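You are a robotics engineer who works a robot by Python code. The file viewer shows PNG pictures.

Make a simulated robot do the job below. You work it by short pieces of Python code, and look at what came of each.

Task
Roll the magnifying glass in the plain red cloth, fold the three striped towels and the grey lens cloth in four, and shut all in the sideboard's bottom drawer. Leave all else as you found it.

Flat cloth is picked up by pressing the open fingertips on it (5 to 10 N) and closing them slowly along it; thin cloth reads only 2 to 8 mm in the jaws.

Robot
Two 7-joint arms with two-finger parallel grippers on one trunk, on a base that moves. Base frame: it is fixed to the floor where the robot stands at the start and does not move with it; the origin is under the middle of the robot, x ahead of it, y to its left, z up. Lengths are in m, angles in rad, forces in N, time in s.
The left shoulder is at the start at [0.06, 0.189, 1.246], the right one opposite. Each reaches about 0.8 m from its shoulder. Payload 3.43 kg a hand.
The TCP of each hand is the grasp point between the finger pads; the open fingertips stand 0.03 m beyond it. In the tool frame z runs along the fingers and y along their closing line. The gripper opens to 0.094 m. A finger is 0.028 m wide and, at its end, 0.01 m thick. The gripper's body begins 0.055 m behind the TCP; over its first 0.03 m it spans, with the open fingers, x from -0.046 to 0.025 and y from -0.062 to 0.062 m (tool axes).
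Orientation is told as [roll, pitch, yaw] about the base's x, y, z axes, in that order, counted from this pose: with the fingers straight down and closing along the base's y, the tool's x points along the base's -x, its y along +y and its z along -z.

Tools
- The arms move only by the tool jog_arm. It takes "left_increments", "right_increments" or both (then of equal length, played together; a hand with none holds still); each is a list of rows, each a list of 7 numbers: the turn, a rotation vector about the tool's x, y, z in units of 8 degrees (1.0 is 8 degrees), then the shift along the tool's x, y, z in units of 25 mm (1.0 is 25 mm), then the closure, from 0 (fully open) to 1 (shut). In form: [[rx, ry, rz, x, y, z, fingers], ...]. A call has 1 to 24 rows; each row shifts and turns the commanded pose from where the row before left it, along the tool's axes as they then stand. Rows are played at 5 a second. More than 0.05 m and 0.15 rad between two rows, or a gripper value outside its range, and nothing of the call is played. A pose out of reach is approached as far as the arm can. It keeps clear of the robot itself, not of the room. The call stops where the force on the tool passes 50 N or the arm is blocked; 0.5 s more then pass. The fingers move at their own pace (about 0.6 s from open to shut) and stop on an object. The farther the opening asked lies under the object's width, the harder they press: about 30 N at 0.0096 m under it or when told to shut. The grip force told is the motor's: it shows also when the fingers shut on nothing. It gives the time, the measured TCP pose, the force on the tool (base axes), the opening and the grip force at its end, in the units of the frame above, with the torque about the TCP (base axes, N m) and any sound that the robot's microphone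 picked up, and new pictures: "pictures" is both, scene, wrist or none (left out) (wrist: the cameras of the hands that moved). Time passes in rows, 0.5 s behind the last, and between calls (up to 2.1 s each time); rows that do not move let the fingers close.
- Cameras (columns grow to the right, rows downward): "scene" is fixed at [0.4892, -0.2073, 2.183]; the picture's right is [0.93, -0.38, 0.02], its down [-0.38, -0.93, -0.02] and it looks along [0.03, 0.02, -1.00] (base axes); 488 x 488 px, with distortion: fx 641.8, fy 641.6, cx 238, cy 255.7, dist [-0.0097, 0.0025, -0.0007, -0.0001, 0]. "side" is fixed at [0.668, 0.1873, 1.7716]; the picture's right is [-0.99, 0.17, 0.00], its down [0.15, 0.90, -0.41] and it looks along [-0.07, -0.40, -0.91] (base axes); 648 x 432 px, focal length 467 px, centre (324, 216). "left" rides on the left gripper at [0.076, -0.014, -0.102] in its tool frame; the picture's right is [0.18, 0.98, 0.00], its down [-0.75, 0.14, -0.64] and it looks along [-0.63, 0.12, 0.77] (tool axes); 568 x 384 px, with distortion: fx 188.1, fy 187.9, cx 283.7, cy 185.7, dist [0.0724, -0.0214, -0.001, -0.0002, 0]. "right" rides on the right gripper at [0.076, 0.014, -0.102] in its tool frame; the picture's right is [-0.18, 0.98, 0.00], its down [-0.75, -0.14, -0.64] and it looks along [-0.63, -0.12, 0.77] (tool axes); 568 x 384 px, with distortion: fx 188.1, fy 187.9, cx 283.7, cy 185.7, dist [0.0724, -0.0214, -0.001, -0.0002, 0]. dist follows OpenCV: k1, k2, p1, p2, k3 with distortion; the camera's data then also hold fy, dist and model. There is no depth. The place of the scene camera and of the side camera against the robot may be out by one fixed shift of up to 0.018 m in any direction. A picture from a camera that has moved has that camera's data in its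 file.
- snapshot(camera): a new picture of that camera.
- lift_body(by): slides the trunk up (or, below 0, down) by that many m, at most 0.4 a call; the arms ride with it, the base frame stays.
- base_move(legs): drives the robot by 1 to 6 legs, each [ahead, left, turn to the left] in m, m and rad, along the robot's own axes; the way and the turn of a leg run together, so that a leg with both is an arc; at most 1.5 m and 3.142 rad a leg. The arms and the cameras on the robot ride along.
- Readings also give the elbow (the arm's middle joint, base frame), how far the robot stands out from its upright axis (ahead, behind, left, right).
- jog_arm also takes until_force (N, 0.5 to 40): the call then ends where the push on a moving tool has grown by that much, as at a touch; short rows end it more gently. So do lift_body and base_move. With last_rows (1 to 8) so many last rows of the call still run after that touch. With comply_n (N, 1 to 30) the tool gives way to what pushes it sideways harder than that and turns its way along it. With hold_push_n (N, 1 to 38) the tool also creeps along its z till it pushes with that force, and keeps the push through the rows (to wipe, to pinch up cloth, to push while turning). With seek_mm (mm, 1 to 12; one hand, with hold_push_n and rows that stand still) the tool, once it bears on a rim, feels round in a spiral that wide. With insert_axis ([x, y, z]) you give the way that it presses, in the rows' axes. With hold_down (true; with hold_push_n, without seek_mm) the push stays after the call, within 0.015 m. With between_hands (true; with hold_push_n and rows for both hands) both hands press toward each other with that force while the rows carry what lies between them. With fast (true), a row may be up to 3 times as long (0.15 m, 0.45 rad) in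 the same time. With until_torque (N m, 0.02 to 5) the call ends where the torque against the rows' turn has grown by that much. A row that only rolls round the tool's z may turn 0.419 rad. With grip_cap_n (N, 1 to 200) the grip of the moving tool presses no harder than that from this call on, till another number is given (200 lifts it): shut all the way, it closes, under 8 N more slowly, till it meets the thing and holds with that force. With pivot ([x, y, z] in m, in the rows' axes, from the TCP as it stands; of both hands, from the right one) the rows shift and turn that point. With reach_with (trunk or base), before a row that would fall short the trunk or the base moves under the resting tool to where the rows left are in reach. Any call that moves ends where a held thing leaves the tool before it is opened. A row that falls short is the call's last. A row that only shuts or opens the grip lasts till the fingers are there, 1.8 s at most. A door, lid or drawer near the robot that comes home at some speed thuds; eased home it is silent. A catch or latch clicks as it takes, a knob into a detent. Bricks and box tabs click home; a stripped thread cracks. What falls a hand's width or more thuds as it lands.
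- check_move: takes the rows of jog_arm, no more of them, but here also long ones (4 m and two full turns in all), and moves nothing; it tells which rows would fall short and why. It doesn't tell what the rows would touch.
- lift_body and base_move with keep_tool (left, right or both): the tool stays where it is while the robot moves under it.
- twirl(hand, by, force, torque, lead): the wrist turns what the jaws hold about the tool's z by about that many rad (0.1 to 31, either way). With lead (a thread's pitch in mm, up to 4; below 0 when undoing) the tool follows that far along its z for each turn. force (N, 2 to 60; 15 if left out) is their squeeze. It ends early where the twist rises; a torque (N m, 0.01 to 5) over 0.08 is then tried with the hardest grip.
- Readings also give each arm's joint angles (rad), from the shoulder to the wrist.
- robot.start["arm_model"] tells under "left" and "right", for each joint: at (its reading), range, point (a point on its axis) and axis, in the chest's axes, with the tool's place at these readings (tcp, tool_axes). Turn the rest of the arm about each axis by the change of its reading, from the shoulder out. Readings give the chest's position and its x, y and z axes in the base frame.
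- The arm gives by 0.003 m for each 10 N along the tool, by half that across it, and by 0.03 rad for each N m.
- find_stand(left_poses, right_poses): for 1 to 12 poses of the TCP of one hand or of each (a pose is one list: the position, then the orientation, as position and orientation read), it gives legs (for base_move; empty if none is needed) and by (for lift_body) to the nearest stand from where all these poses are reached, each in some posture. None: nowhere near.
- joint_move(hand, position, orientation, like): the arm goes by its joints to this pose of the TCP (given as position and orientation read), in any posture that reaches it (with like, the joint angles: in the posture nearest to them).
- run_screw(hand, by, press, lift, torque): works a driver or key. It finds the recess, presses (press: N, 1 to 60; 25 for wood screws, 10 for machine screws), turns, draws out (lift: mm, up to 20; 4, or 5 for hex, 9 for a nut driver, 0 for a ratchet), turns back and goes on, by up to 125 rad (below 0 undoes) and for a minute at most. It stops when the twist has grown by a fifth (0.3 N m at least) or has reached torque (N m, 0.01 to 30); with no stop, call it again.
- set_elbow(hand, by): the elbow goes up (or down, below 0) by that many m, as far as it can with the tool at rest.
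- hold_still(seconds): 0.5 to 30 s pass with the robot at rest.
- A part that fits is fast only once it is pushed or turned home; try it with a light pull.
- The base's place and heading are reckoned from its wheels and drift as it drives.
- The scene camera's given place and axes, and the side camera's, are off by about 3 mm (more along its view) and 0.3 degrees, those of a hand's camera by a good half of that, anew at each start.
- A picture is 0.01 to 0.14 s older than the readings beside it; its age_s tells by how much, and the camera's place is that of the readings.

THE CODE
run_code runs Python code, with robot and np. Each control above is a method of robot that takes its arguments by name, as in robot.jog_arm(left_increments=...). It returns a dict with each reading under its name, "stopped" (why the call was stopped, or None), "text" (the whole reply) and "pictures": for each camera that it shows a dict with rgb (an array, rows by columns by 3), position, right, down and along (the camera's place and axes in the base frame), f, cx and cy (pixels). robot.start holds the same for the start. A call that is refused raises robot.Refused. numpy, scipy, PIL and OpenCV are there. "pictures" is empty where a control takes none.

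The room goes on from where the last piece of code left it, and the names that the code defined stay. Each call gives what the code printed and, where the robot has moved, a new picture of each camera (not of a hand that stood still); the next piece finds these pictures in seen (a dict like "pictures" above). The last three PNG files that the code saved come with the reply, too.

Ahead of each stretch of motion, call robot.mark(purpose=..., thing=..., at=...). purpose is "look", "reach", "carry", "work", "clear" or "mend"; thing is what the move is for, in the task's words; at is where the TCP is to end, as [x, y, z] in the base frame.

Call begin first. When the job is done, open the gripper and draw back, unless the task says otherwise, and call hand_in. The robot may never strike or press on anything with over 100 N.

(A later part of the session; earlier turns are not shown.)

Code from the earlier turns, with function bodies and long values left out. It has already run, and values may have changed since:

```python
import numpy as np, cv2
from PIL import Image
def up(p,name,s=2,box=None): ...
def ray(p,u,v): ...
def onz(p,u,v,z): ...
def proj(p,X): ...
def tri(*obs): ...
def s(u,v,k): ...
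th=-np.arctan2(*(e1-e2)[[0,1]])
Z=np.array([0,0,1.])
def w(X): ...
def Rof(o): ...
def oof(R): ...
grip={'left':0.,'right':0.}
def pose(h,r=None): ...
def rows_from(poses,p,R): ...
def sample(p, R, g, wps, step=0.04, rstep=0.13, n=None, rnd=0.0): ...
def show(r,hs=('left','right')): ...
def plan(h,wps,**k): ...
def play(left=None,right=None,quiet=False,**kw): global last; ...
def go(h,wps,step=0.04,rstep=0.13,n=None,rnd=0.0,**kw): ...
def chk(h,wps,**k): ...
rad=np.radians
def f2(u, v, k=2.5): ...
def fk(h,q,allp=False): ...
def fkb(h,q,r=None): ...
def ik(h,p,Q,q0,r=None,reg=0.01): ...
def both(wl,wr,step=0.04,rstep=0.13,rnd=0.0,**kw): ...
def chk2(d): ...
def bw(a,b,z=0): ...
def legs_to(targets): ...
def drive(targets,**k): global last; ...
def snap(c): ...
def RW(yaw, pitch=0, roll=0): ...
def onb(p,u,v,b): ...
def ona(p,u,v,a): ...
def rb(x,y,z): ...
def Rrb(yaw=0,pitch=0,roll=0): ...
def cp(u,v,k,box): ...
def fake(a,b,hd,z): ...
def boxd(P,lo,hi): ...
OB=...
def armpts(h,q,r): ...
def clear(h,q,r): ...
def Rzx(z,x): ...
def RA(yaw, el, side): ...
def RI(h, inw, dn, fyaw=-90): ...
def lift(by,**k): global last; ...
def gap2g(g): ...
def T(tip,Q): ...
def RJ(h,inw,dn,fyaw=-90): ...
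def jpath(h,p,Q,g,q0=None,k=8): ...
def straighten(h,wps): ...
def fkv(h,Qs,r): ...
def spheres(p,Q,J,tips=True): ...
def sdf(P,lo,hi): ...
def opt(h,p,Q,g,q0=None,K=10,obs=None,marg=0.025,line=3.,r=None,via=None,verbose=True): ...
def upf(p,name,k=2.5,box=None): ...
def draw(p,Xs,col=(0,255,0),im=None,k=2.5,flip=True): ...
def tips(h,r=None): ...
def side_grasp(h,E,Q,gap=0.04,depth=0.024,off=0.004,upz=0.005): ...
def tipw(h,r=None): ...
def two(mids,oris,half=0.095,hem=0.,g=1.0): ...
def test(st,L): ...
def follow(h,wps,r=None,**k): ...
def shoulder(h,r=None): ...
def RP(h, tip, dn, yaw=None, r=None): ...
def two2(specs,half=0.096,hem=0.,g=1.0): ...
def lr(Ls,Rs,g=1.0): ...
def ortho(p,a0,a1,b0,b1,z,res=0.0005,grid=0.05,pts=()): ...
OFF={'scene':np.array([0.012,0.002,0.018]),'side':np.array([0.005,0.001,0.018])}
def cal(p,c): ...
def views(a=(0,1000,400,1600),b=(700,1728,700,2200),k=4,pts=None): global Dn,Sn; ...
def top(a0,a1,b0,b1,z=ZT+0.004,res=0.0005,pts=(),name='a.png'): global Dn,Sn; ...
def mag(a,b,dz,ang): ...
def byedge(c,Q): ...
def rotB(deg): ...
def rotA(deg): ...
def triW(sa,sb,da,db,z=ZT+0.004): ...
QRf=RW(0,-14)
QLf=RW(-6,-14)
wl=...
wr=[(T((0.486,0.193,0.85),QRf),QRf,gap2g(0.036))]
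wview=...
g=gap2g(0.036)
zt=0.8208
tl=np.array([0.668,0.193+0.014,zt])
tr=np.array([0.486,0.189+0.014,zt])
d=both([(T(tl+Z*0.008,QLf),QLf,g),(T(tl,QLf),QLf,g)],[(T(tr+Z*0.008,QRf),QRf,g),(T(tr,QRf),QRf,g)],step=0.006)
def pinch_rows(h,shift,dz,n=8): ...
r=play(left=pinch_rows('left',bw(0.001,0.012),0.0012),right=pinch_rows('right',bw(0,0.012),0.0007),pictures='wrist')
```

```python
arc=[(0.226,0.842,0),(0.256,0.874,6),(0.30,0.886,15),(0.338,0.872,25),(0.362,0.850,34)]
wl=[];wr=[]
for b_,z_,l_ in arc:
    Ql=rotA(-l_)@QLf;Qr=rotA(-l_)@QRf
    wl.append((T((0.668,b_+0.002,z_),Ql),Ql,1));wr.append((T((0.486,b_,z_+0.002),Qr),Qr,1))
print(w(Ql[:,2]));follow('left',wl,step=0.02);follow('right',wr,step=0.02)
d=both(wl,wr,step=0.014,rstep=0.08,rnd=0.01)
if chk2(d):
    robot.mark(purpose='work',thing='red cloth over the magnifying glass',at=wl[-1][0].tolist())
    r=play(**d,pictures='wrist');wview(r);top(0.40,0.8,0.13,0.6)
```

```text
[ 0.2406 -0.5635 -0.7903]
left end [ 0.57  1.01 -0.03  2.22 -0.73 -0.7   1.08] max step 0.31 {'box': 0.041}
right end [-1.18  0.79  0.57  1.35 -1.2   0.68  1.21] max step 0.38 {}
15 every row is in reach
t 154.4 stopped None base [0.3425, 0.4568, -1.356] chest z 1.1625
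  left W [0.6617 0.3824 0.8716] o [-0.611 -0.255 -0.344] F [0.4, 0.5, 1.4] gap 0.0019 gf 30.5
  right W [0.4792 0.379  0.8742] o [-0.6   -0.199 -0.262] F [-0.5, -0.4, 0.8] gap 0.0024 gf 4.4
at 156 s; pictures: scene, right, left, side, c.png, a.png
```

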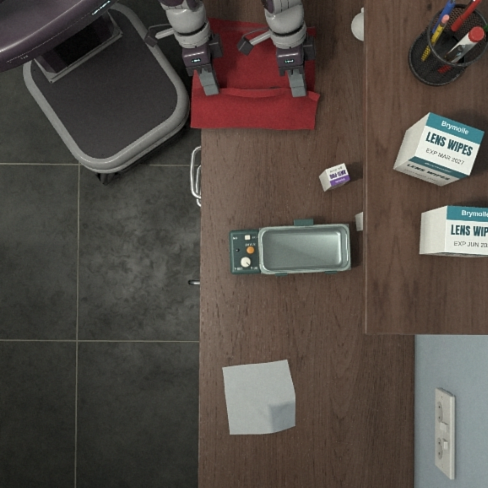

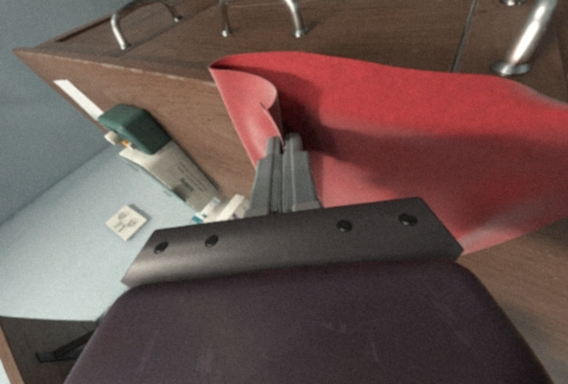

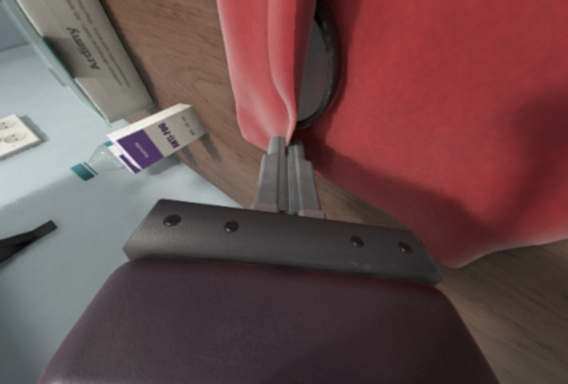

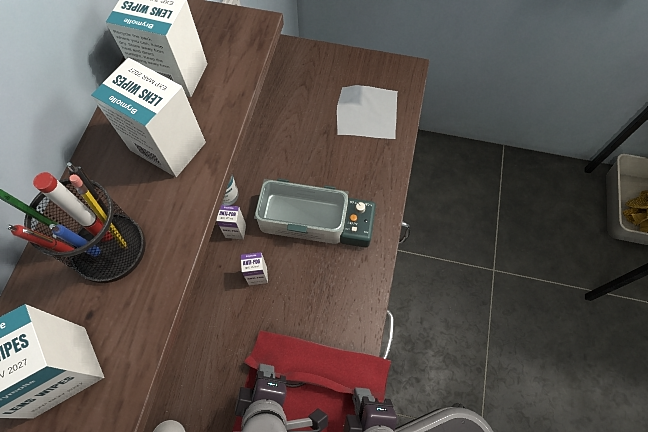

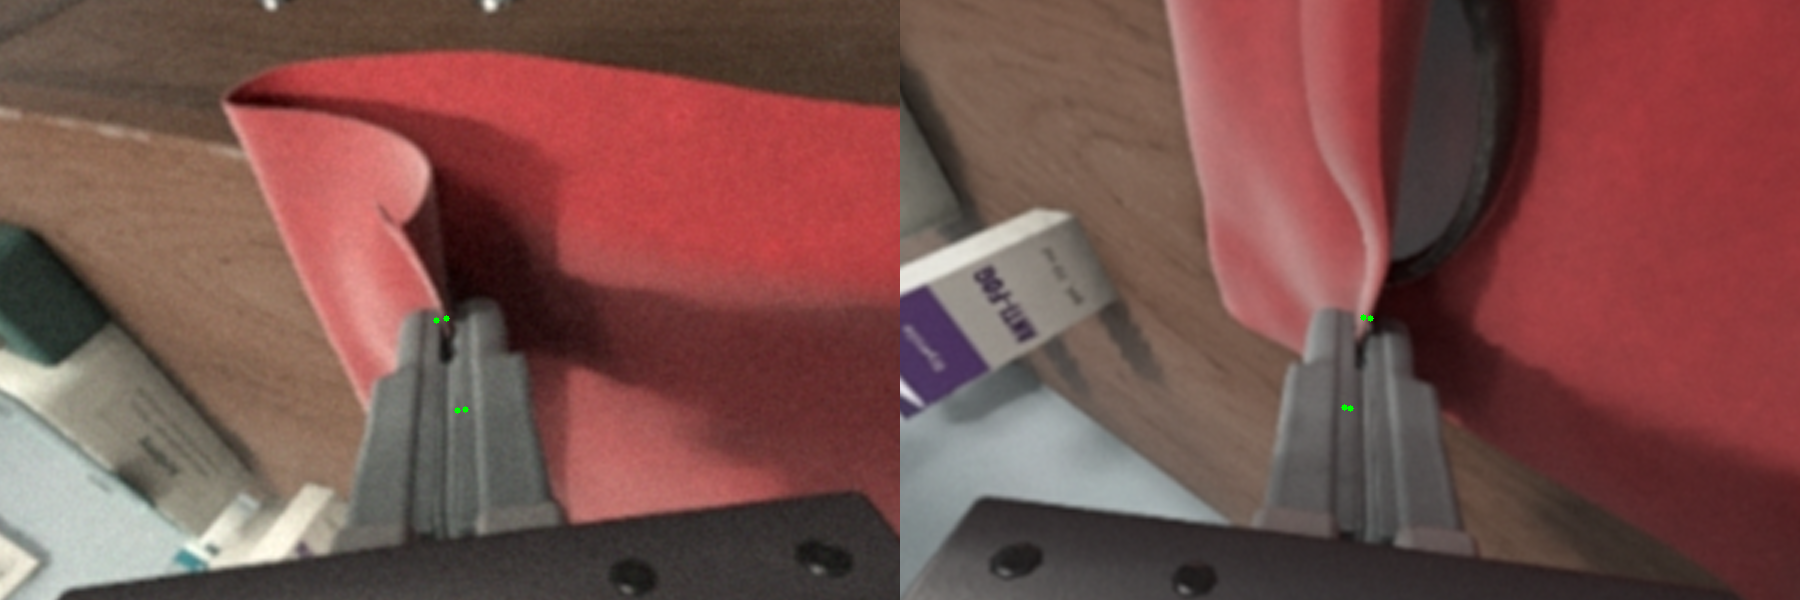

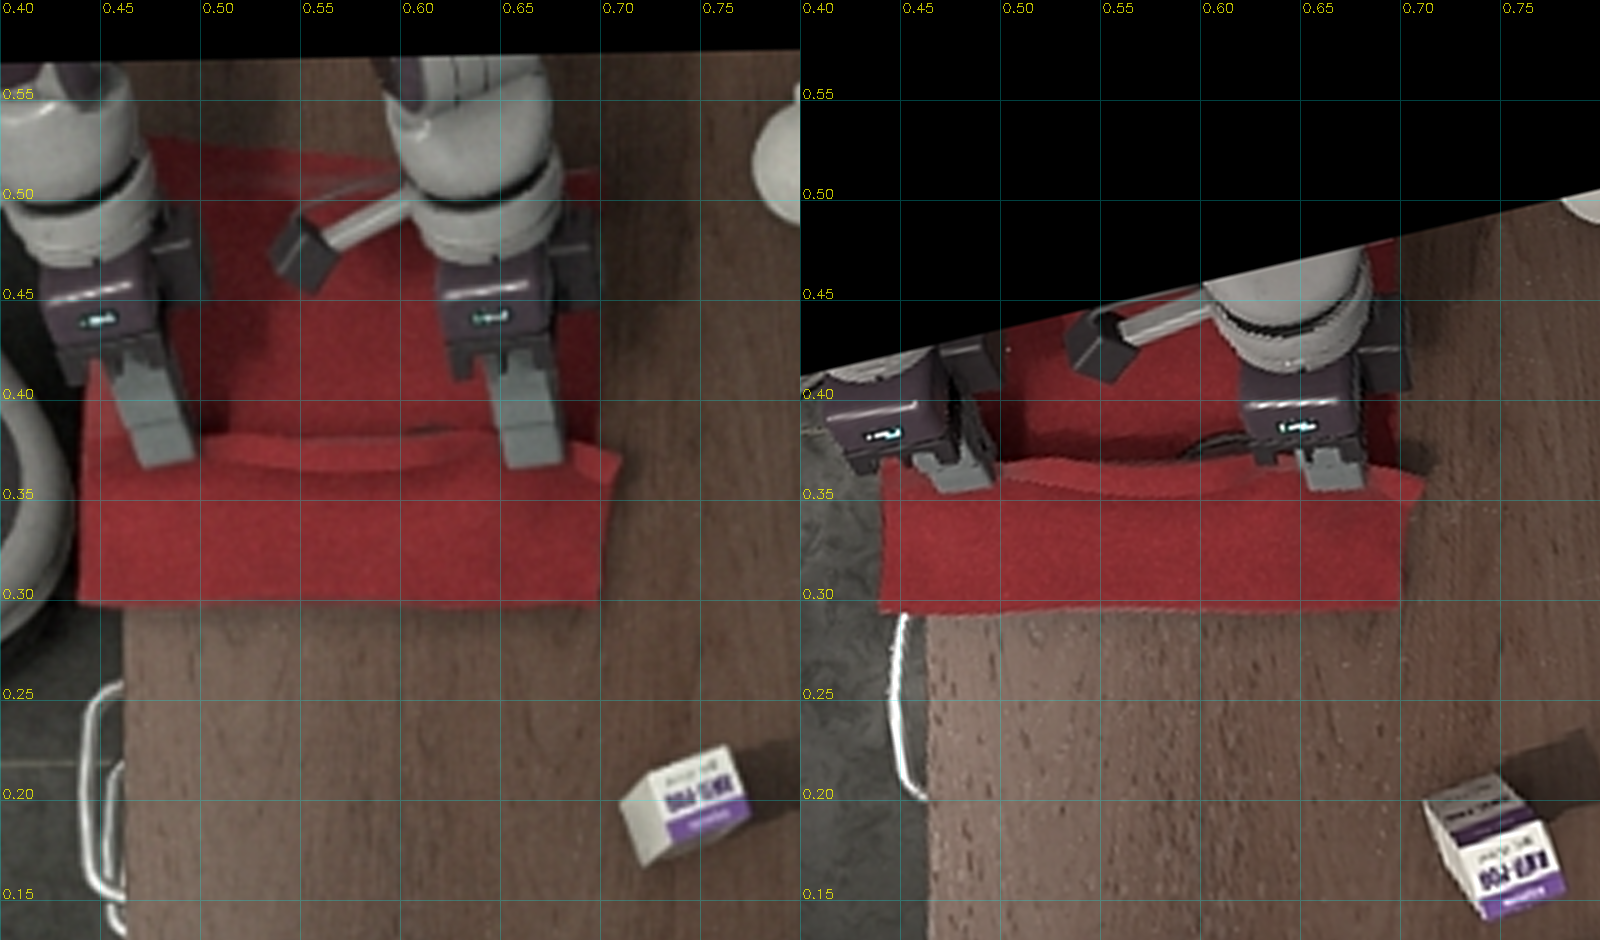

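```python
g=gap2g(0.016);d={}
for h in('left','right'):
    p,Q=pose(h)
    L=[(p+bw(0,0.001,-0.004),Q,1),(p+bw(0,0.002,-0.007),Q,g),(p+bw(0,0.002,-0.007),Q,g)]+[(p+bw(0,b_,z_),Q,g) for b_,z_ in[(0.01,-0.008),(0.02,-0.009),(0.03,-0.009),(0.04,-0.006),(0.048,0.005),(0.052,0.025),(0.05,0.045)]]
    d[h]=rows_from(L,p,Q)
if chk2(d):
    robot.mark(purpose='clear',thing='red cloth',at=(pose('left')[0]+bw(0,0.05,0.045)).tolist())
    r=play(**d,pictures='wrist');wview(r);top(0.40,0.8,0.13,0.6)
```

```text
10 right hand would fall short: row 6, 7, 8, 9 (row 6: the arm would meet the robot's body; short by 0.01 m and 0.0 rad; the last pose is in reach with the trunk moved by -0.35 m; with reach_with the robot looks for a place from which the rows are in reach)
at 156 s; pictures: scene, side
```

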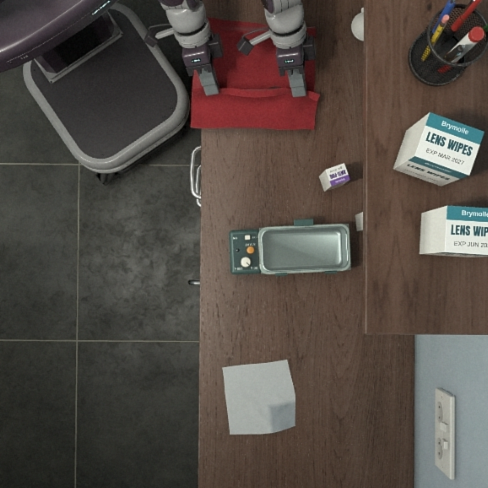

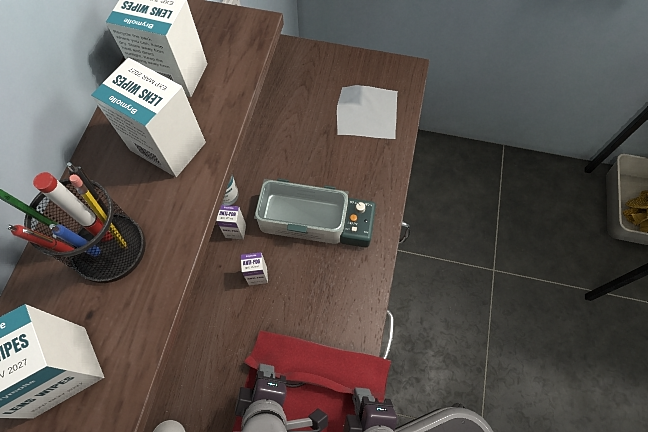

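```python
d={}
for h in('left','right'):
    p,Q=pose(h);t=tipw(h);L=[]
    for b_,z_,l_,g_ in[(0.001,-0.004,0,1),(0.002,-0.007,0,g),(0.002,-0.007,0,g),(0.01,-0.008,2.5,g),(0.02,-0.009,5,g),(0.03,-0.009,8,g),(0.04,-0.006,11,g),(0.048,0.005,14,g),(0.05,0.025,18,g),(0.045,0.045,22,g)]:
        Qt=rotA(l_)@Q;L.append((T(t+[0,b_,z_],Qt),Qt,g_))
    d[h]=rows_from(L,p,Q)
if chk2(d):
    robot.mark(purpose='clear',thing='red cloth',at=(pose('left')[0]+bw(0,0.04,0.045)).tolist())
    r=play(**d,pictures='wrist');wview(r);top(0.40,0.8,0.13,0.6)
```

```text
10 every row is in reach
t 158.2 stopped None base [0.3425, 0.4568, -1.356] chest z 1.1625
  left W [0.6611 0.4164 0.9212] o [-0.208 -0.26  -0.452] F [0.3, 0.2, 1.0] gap 0.0161 gf 0.1
  right W [0.4782 0.4133 0.9233] o [-0.211 -0.239 -0.344] F [-0.3, 0.2, 0.2] gap 0.0163 gf 0.1
at 158 s; pictures: scene, right, left, side, c.png, a.png
```

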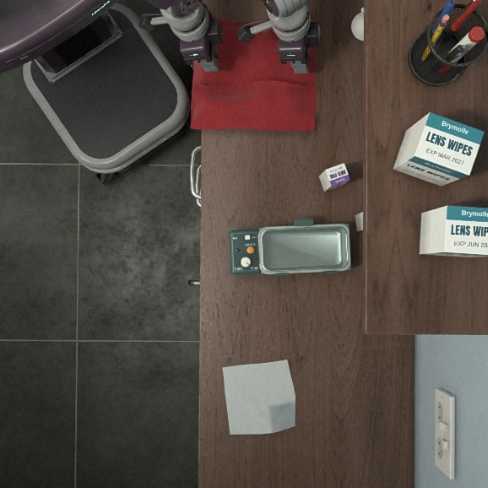

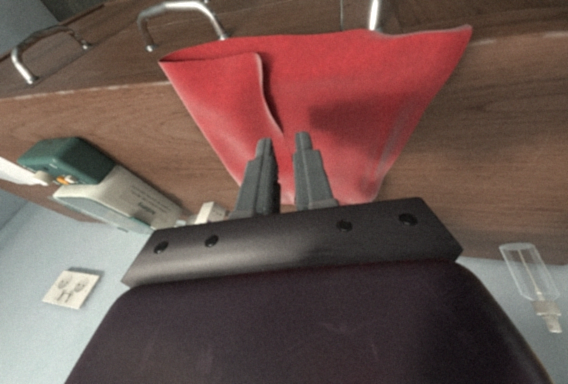

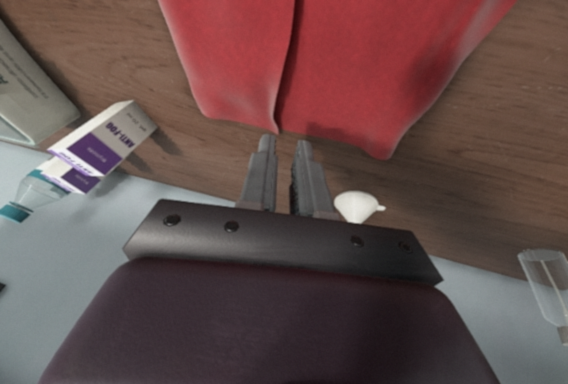

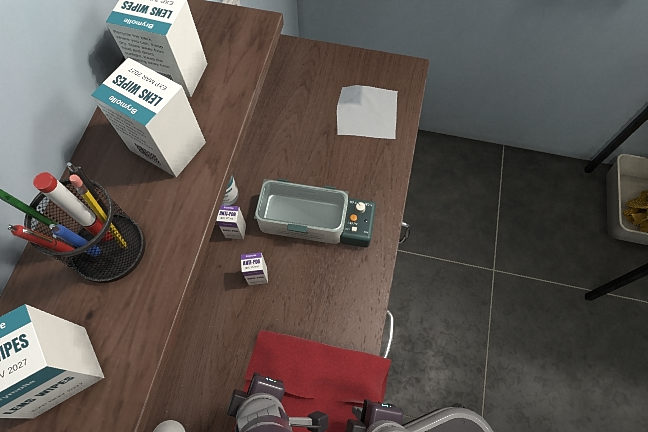

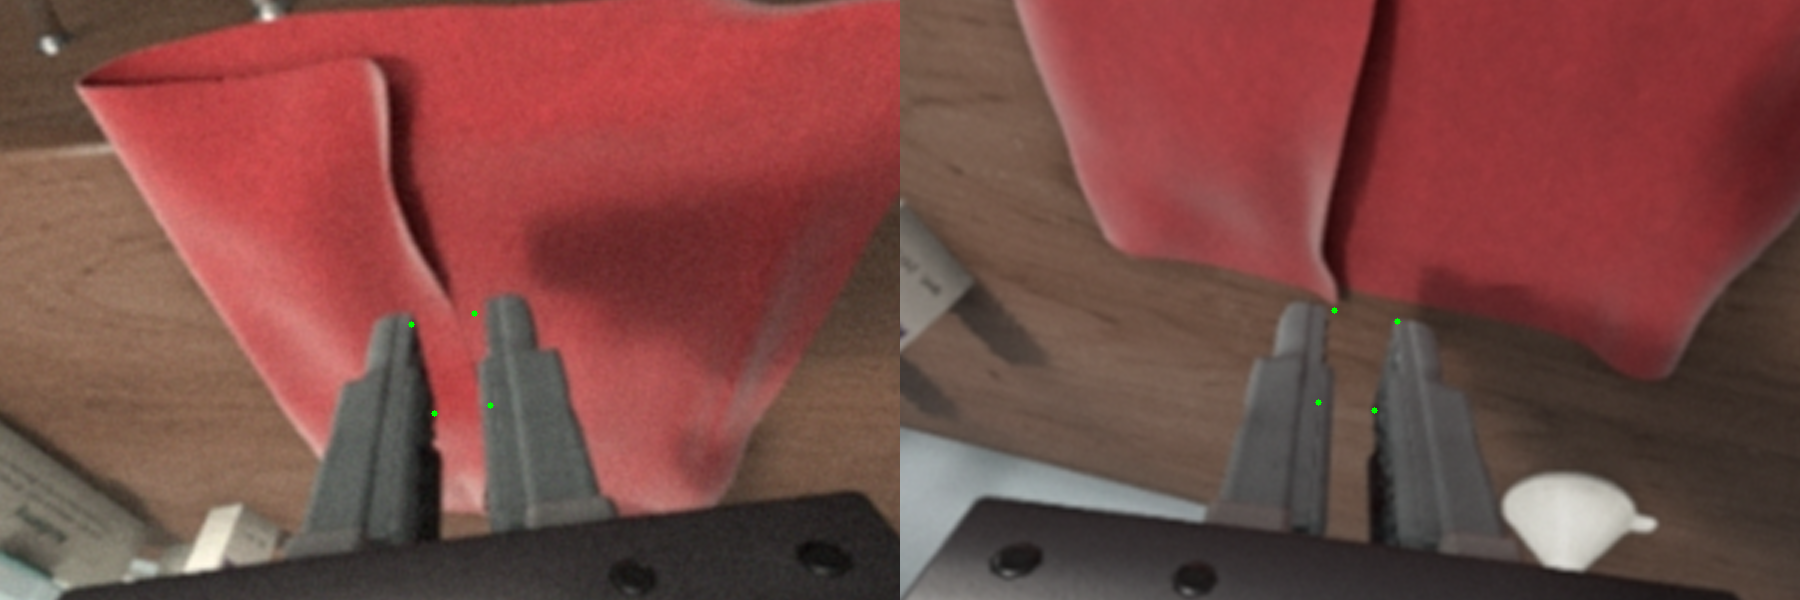

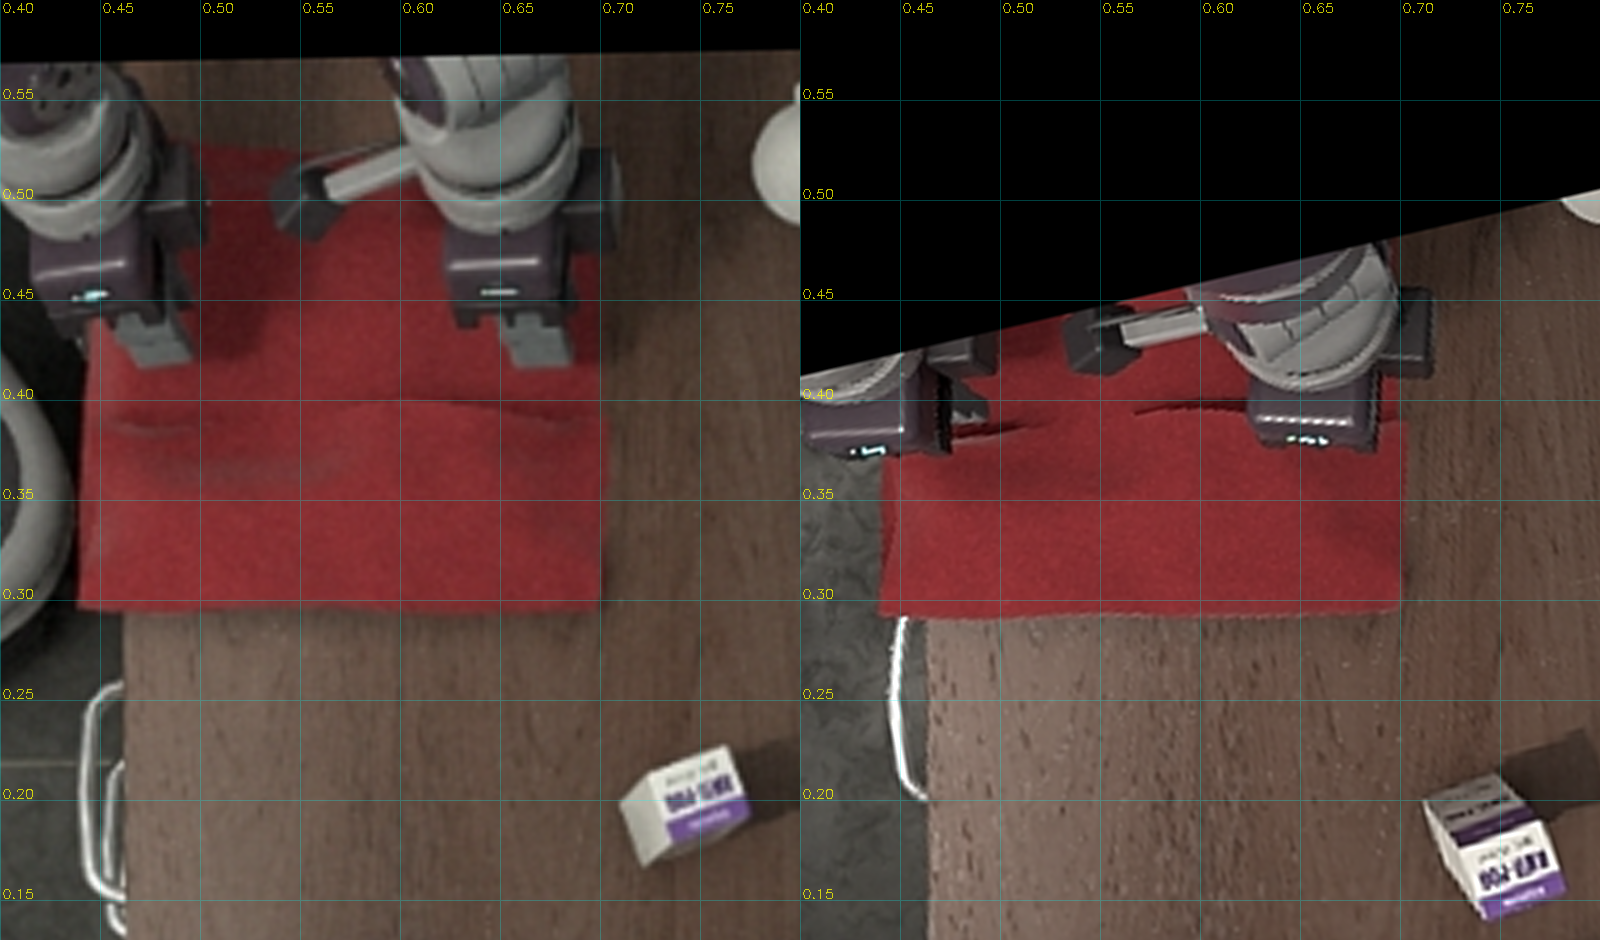

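```python
Q0x=Rzx([1,0,0],[0,0,1]) # fingers along A, camera up
def roll_pose(phi,b0=0.34,atip=0.515,k=0.95,z0=0.829):
    ph=rad(phi);n=int(min(1,phi//180));f=ph-n*np.pi
    b=b0+k*(n*0.099+0.036*(1-np.cos(f))+0.0085*f);z=z0+0.036*np.sin(f)+0.003*phi/360
    Q=rotA(-phi)@Q0x
    low=min((Q@[x,y,0])[2] for x in(-0.005,0.023) for y in(-0.032,0.032))
    z=max(z,0.824+0.003*phi/360-low)
    return bw(atip-0.03,b,z)+Q@[0.009,0,0],Q
def rolltest(h,st):
    r_=fake(*st);sg=1 if h=='right' else -1;q=np.array([0,1,0.4,1.3,0,-1,sg*2.9]);out=[]
    for phi in range(0,361,30):
        q,e1_,e2_=ik(h,*roll_pose(phi),q,r_);out.append((q.copy(),e1_,e2_))
    print(h,st,out[0][0].round(2),out[-1][0].round(2),'err',round(out[0][2],2),round(out[-1][2],2),round(max(o[1] for o in out),3))
for h,db in(('left',-0.19),('right',0.19)):
    for bs in(0.25,0.35,0.45,0.55):
        for a_,z_ in((-0.15,1.16),(-0.08,1.25)):
            rolltest(h,(a_,bs+db,0,z_))
```

```text
left (-0.15, 0.06, 0, 1.16) [ 0.24  1.3   1.24  0.05 -0.29 -1.04 -2.98] [ 0.57  1.76 -0.21  1.3  -0.43 -1.27  2.98] err 0.01 0.32 0.023
left (-0.08, 0.06, 0, 1.25) [ 0.31  1.65  1.08  0.05 -0.36 -1.23 -2.98] [ 0.69  1.97 -0.21  1.23 -0.58 -1.38  2.98] err 0.04 0.27 0.026
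left (-0.15, 0.15999999999999998, 0, 1.16) [ 0.03  1.26  1.31  0.05 -0.14 -1.04 -2.98] [ 0.41  1.74 -0.21  1.46 -0.34 -1.4   2.98] err 0.12 0.22 0.012
left (-0.08, 0.15999999999999998, 0, 1.25) [-0.05  2.01 -0.21  1.43  0.08 -1.66 -2.98] [ 0.51  1.98 -0.22  1.35 -0.48 -1.52  2.98] err 0.16 0.17 0.013
left (-0.15, 0.26, 0, 1.16) [-0.26  1.74 -0.21  1.51  0.23 -1.46 -2.98] [ 0.19  1.73 -0.22  1.54 -0.16 -1.48  2.98] err 0.19 0.17 0.007
left (-0.08, 0.26, 0, 1.25) [-0.35  2.   -0.21  1.41  0.35 -1.6  -2.98] [ 0.26  2.   -0.22  1.44 -0.27 -1.63  2.98] err 0.14 0.14 0.008
left (-0.15, 0.36000000000000004, 0, 1.16) [-0.46  1.75 -0.21  1.4   0.38 -1.36 -2.98] [-0.1   1.25  1.31  0.05  0.19 -1.04  2.98] err 0.25 0.09 0.015
left (-0.08, 0.36000000000000004, 0, 1.25) [-0.58  1.99 -0.21  1.3   0.52 -1.48 -2.98] [-0.12  1.59  1.17  0.05  0.19 -1.24  2.98] err 0.2 0.11 0.017
right (-0.15, 0.44, 0, 1.16) [-0.24  1.3   1.24  0.05  0.29 -1.05  2.98] [-0.56  1.76 -0.21  1.31  0.43 -1.28 -2.98] err 0.02 0.32 0.022
right (-0.08, 0.44, 0, 1.25) [-0.31  1.65  1.08  0.05  0.35 -1.23  2.98] [-0.69  1.98 -0.21  1.23  0.58 -1.38 -2.98] err 0.05 0.27 0.025
right (-0.15, 0.54, 0, 1.16) [-0.03  1.26  1.3   0.05  0.13 -1.04  2.98] [-0.4   1.74 -0.21  1.46  0.34 -1.4  -2.98] err 0.13 0.22 0.012
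right (-0.08, 0.54, 0, 1.25) [ 0.06  2.02 -0.21  1.43 -0.08 -1.66  2.98] [-0.51  1.98 -0.22  1.36  0.48 -1.53 -2.98] err 0.15 0.17 0.013
right (-0.15, 0.64, 0, 1.16) [ 0.27  1.74 -0.21  1.51 -0.23 -1.46  2.98] [-0.18  1.73 -0.22  1.54  0.16 -1.48 -2.98] err 0.19 0.17 0.007
right (-0.08, 0.64, 0, 1.25) [ 0.36  2.   -0.21  1.4  -0.35 -1.6   2.98] [-0.26  2.   -0.22  1.44  0.27 -1.63 -2.98] err 0.14 0.14 0.008
right (-0.15, 0.74, 0, 1.16) [ 0.47  1.75 -0.21  1.4  -0.38 -1.36  2.98] [ 0.11  1.25  1.31  0.05 -0.19 -1.04 -2.98] err 0.25 0.09 0.016
right (-0.08, 0.74, 0, 1.25) [ 0.58  1.99 -0.21  1.3  -0.52 -1.47  2.98] [ 0.13  1.6   1.16  0.05 -0.2  -1.24 -2.98] err 0.21 0.11 0.017
at 158 s; pictures: none, as the robot has not moved
```

```python
robot.mark(purpose='reach',thing='magnifying glass in the red cloth',at=bw(0.485,0.34,0.838).tolist())
drive([(-0.08,0.53,th+rad(-42)),(-0.15,0.5,th)])
Qs=rotA(-6)@Q0x
pre=bw(0.45,0.34,0.88)
wr=opt('right',pre,Qs,gap2g(0.05),q0=[0,1.5,0.2,1.2,0.1,-1.2,2.9],K=14,marg=0.02,via=bw(0.33,0.5,0.9))
print(np.array([np.r_[w(x[0]),w(x[1][:,2]),w(x[1][:,0])] for x in wr]).round(2))
d=dict(right=plan('right',wr,step=0.04,rstep=0.145));chk2(d)
```

```text
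[[-0.1276 -0.1799  0.2252]
 [-0.0558 -0.0543  0.733 ]]
t 162.2 stopped None base [0.0554, 0.5203, -0.41] chest z 1.1625
  left W [0.2614 0.8448 0.9213] o [-0.209 -0.26   0.499] F [0.0, 1.0, 1.2] gap 0.0161 gf 0.1
  right W [0.1575 0.6941 0.9232] o [-0.213 -0.238  0.607] F [-0.5, -0.4, 0.3] gap 0.0163 gf 0.0
base W [-0.1505  0.5011] -0.012250921000951542
right end [-0.1   0.94  1.6   0.14  0.11 -1.11  2.98] err 0.0005 off line 0.026 clear {'sb': 0.027}
[[ 0.19  0.67  0.92  0.27  0.15 -0.95 -0.7  -0.65 -0.3 ]
 [ 0.22  0.64  0.91  0.26  0.23 -0.94 -0.83 -0.43 -0.34]
 [ 0.25  0.62  0.9   0.28  0.32 -0.91 -0.92 -0.19 -0.35]
 [ 0.27  0.59  0.9   0.32  0.4  -0.86 -0.94  0.07 -0.32]
 [ 0.3   0.56  0.89  0.39  0.46 -0.8  -0.91  0.32 -0.26]
 [ 0.32  0.54  0.89  0.48  0.51 -0.72 -0.82  0.55 -0.16]
 [ 0.34  0.51  0.89  0.57  0.53 -0.63 -0.69  0.72 -0.03]
 [ 0.37  0.49  0.88  0.67  0.52 -0.53 -0.53  0.84  0.14]
 [ 0.39  0.46  0.88  0.77  0.48 -0.43 -0.37  0.88  0.32]
 [ 0.41  0.44  0.88  0.85  0.41 -0.33 -0.21  0.84  0.5 ]
 [ 0.42  0.41  0.88  0.92  0.33 -0.23 -0.09  0.73  0.68]
 [ 0.44  0.39  0.88  0.96  0.22 -0.14 -0.01  0.56  0.83]
 [ 0.45  0.36  0.88  0.99  0.11 -0.06  0.02  0.35  0.94]
 [ 0.45  0.34  0.88  1.    0.   -0.    0.    0.1   0.99]]
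27 every row is in reach
at 162 s; pictures: scene, right, left, side
```

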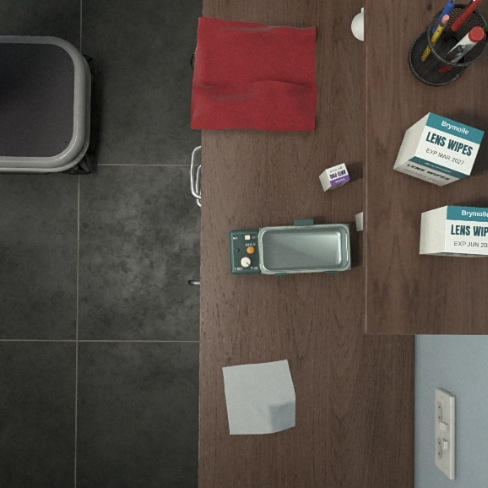

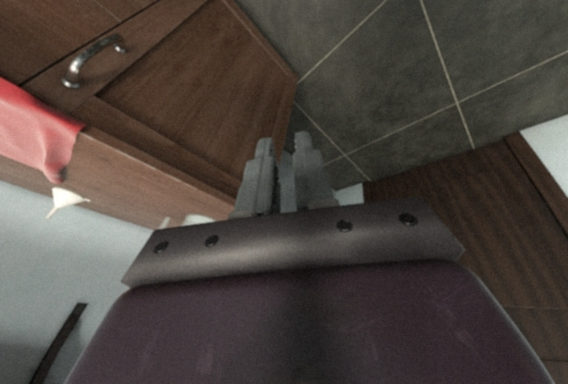

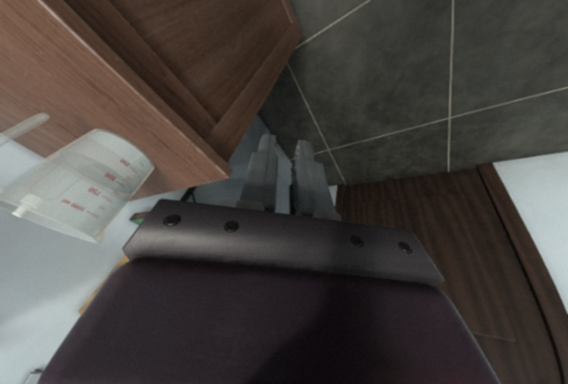

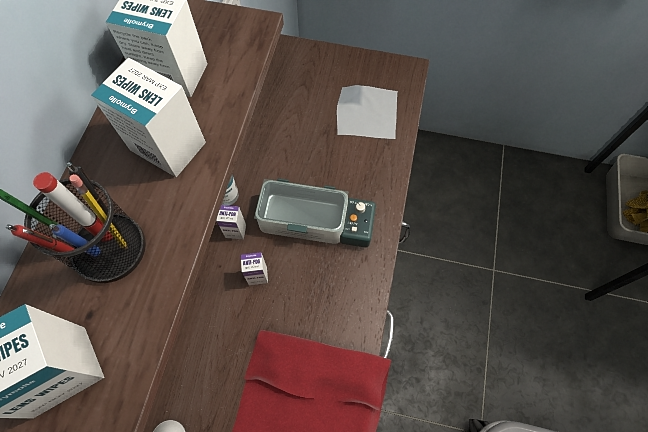

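```python
top(0.40,0.8,0.2,0.6,name='c.png')
r=play(**d,pictures='wrist');print(r['right_joint angles'])
views(a=(0,900,300,1500),b=(1000,1728,900,2400))
```

```text
t 169.2 stopped None base [0.0554, 0.5203, -0.41] chest z 1.1596
  right W [0.4499 0.3397 0.8801] o [ 1.566  1.464 -1.974] F [2.0, -2.5, 0.4] gap 0.0497 gf 0.2
[-0.098, 0.916, 1.321, 0.62, 0.093, -1.29, 3.011]
at 169 s; pictures: scene, right, side, c.png, a.png, b.png
```

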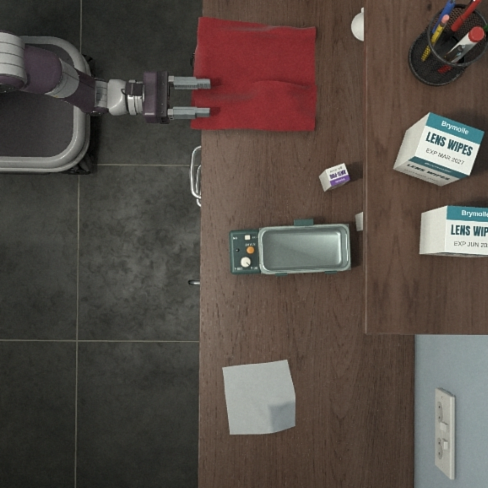

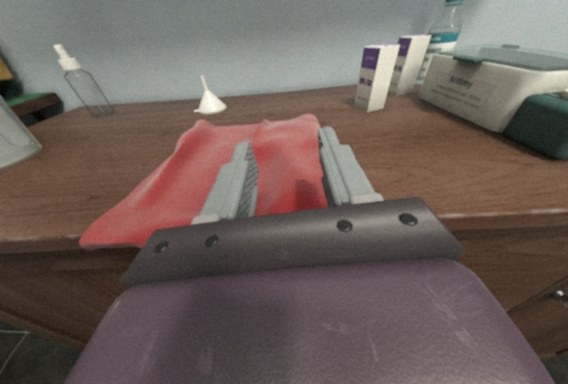

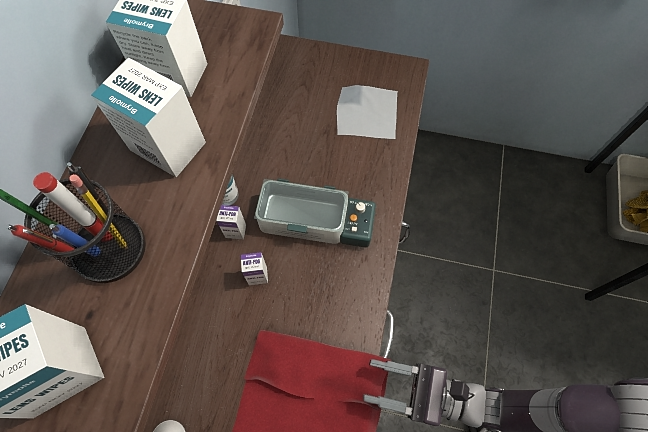

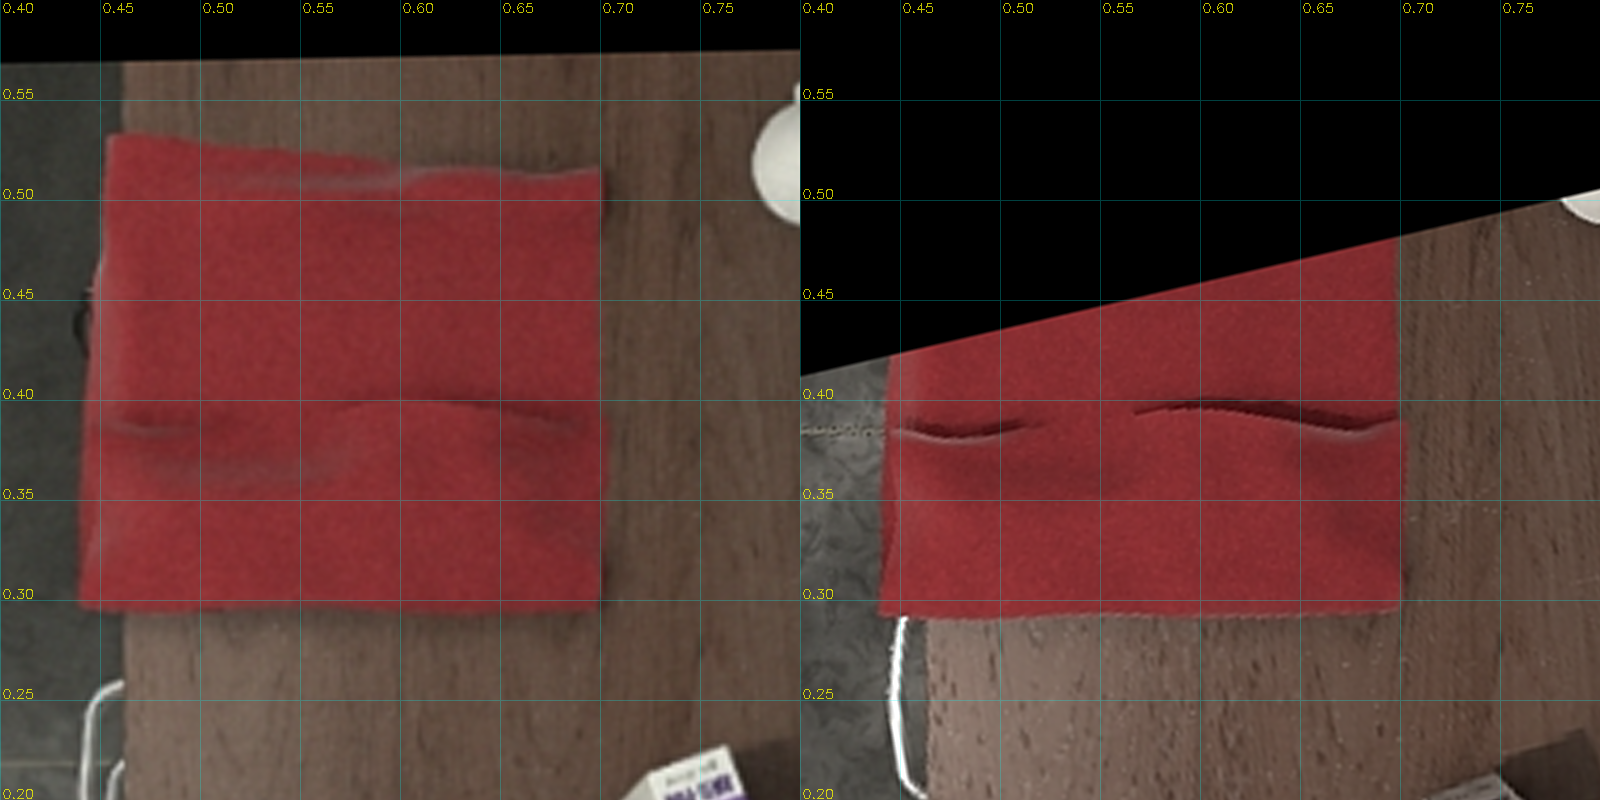

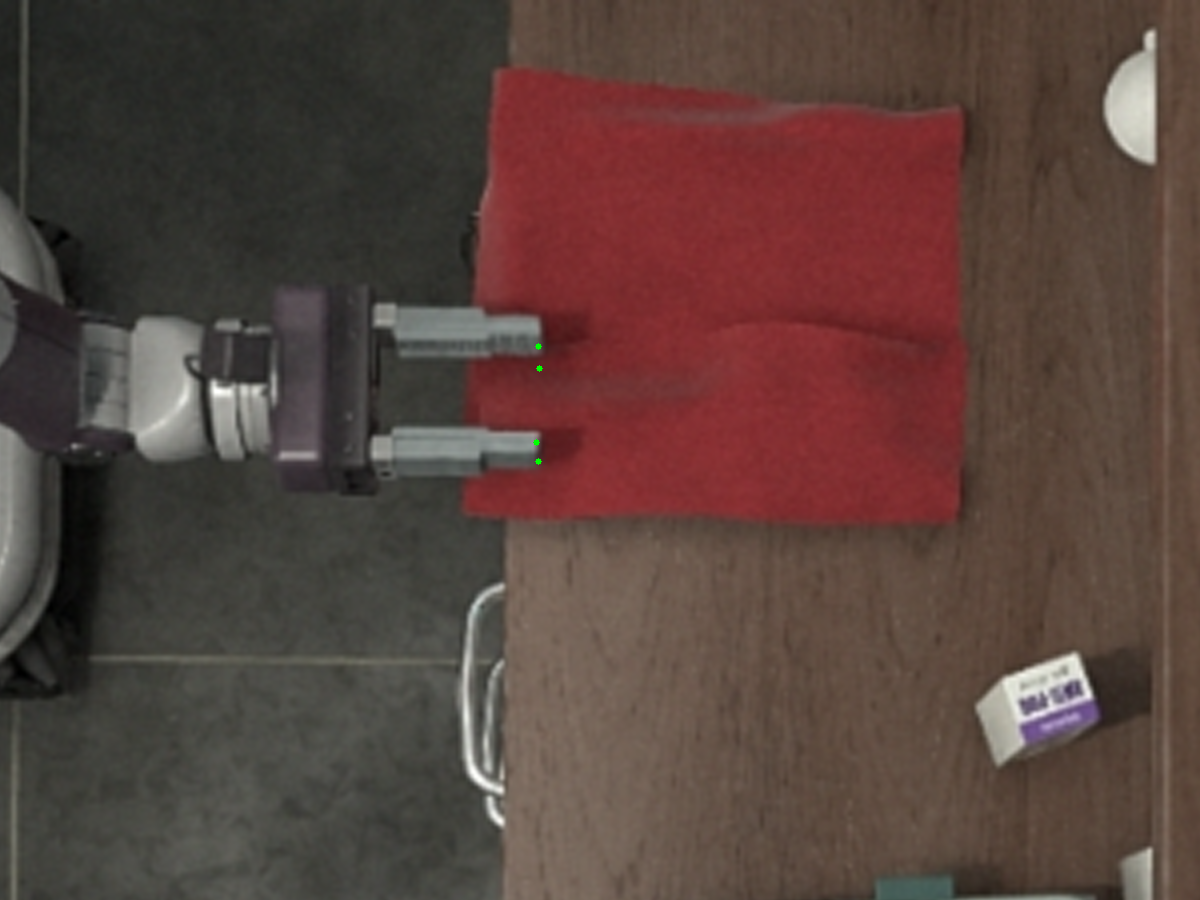

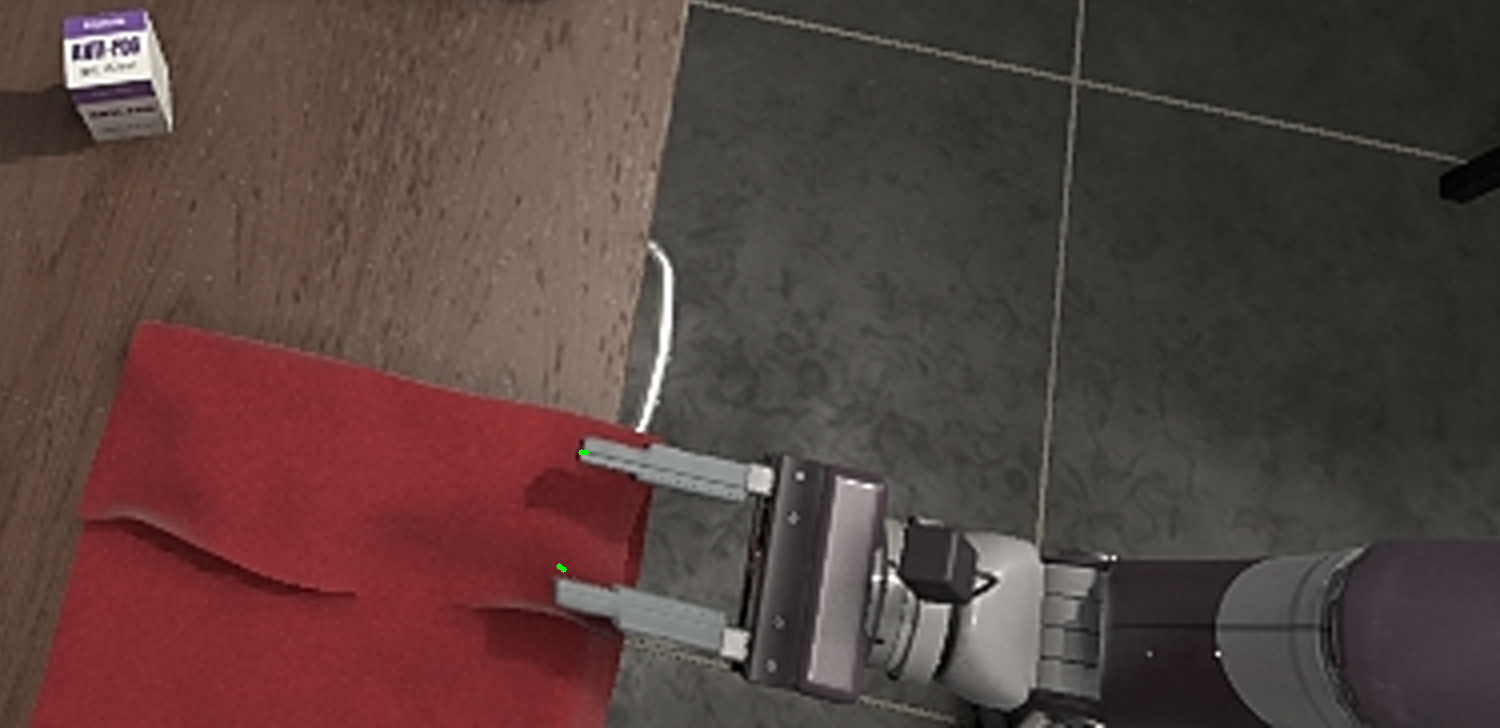

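```python
for c in OFF: OFF[c][1]+=0.0045
g=gap2g(0.046)
r=go('right',[(bw(0.482,0.3365,0.868),Qs,g),(bw(0.488,0.3365,0.852),Qs,g)],step=0.015,rnd=0.008)
r=go('right',[(bw(0.488,0.3365,0.834),Qs,g)],step=0.003,until_force=3,pictures='wrist');wview(r)
views(a=(0,900,300,1500),b=(1000,1728,900,2400))
```

```text
t 170.6 stopped None base [0.0554, 0.5203, -0.41] chest z 1.1596
  right W [0.4884 0.3362 0.8526] o [ 1.58   1.465 -1.96 ] F [2.1, -2.8, 0.7] gap 0.0468 gf 0.0
t 172.5 stopped stopped in row 7 (right hand): the force on the tool changed by as much as was asked; the commanded pose now lies on the row's line, as far along as the tool got base [0.0554, 0.5203, -0.41] chest z 1.1592
  right W [0.4882 0.3366 0.8384] o [ 1.548  1.47  -1.991] F [2.0, -2.9, 1.7] gap 0.0466 gf 0.1
at 173 s; pictures: scene, right, side, c.png, a.png, b.png
```

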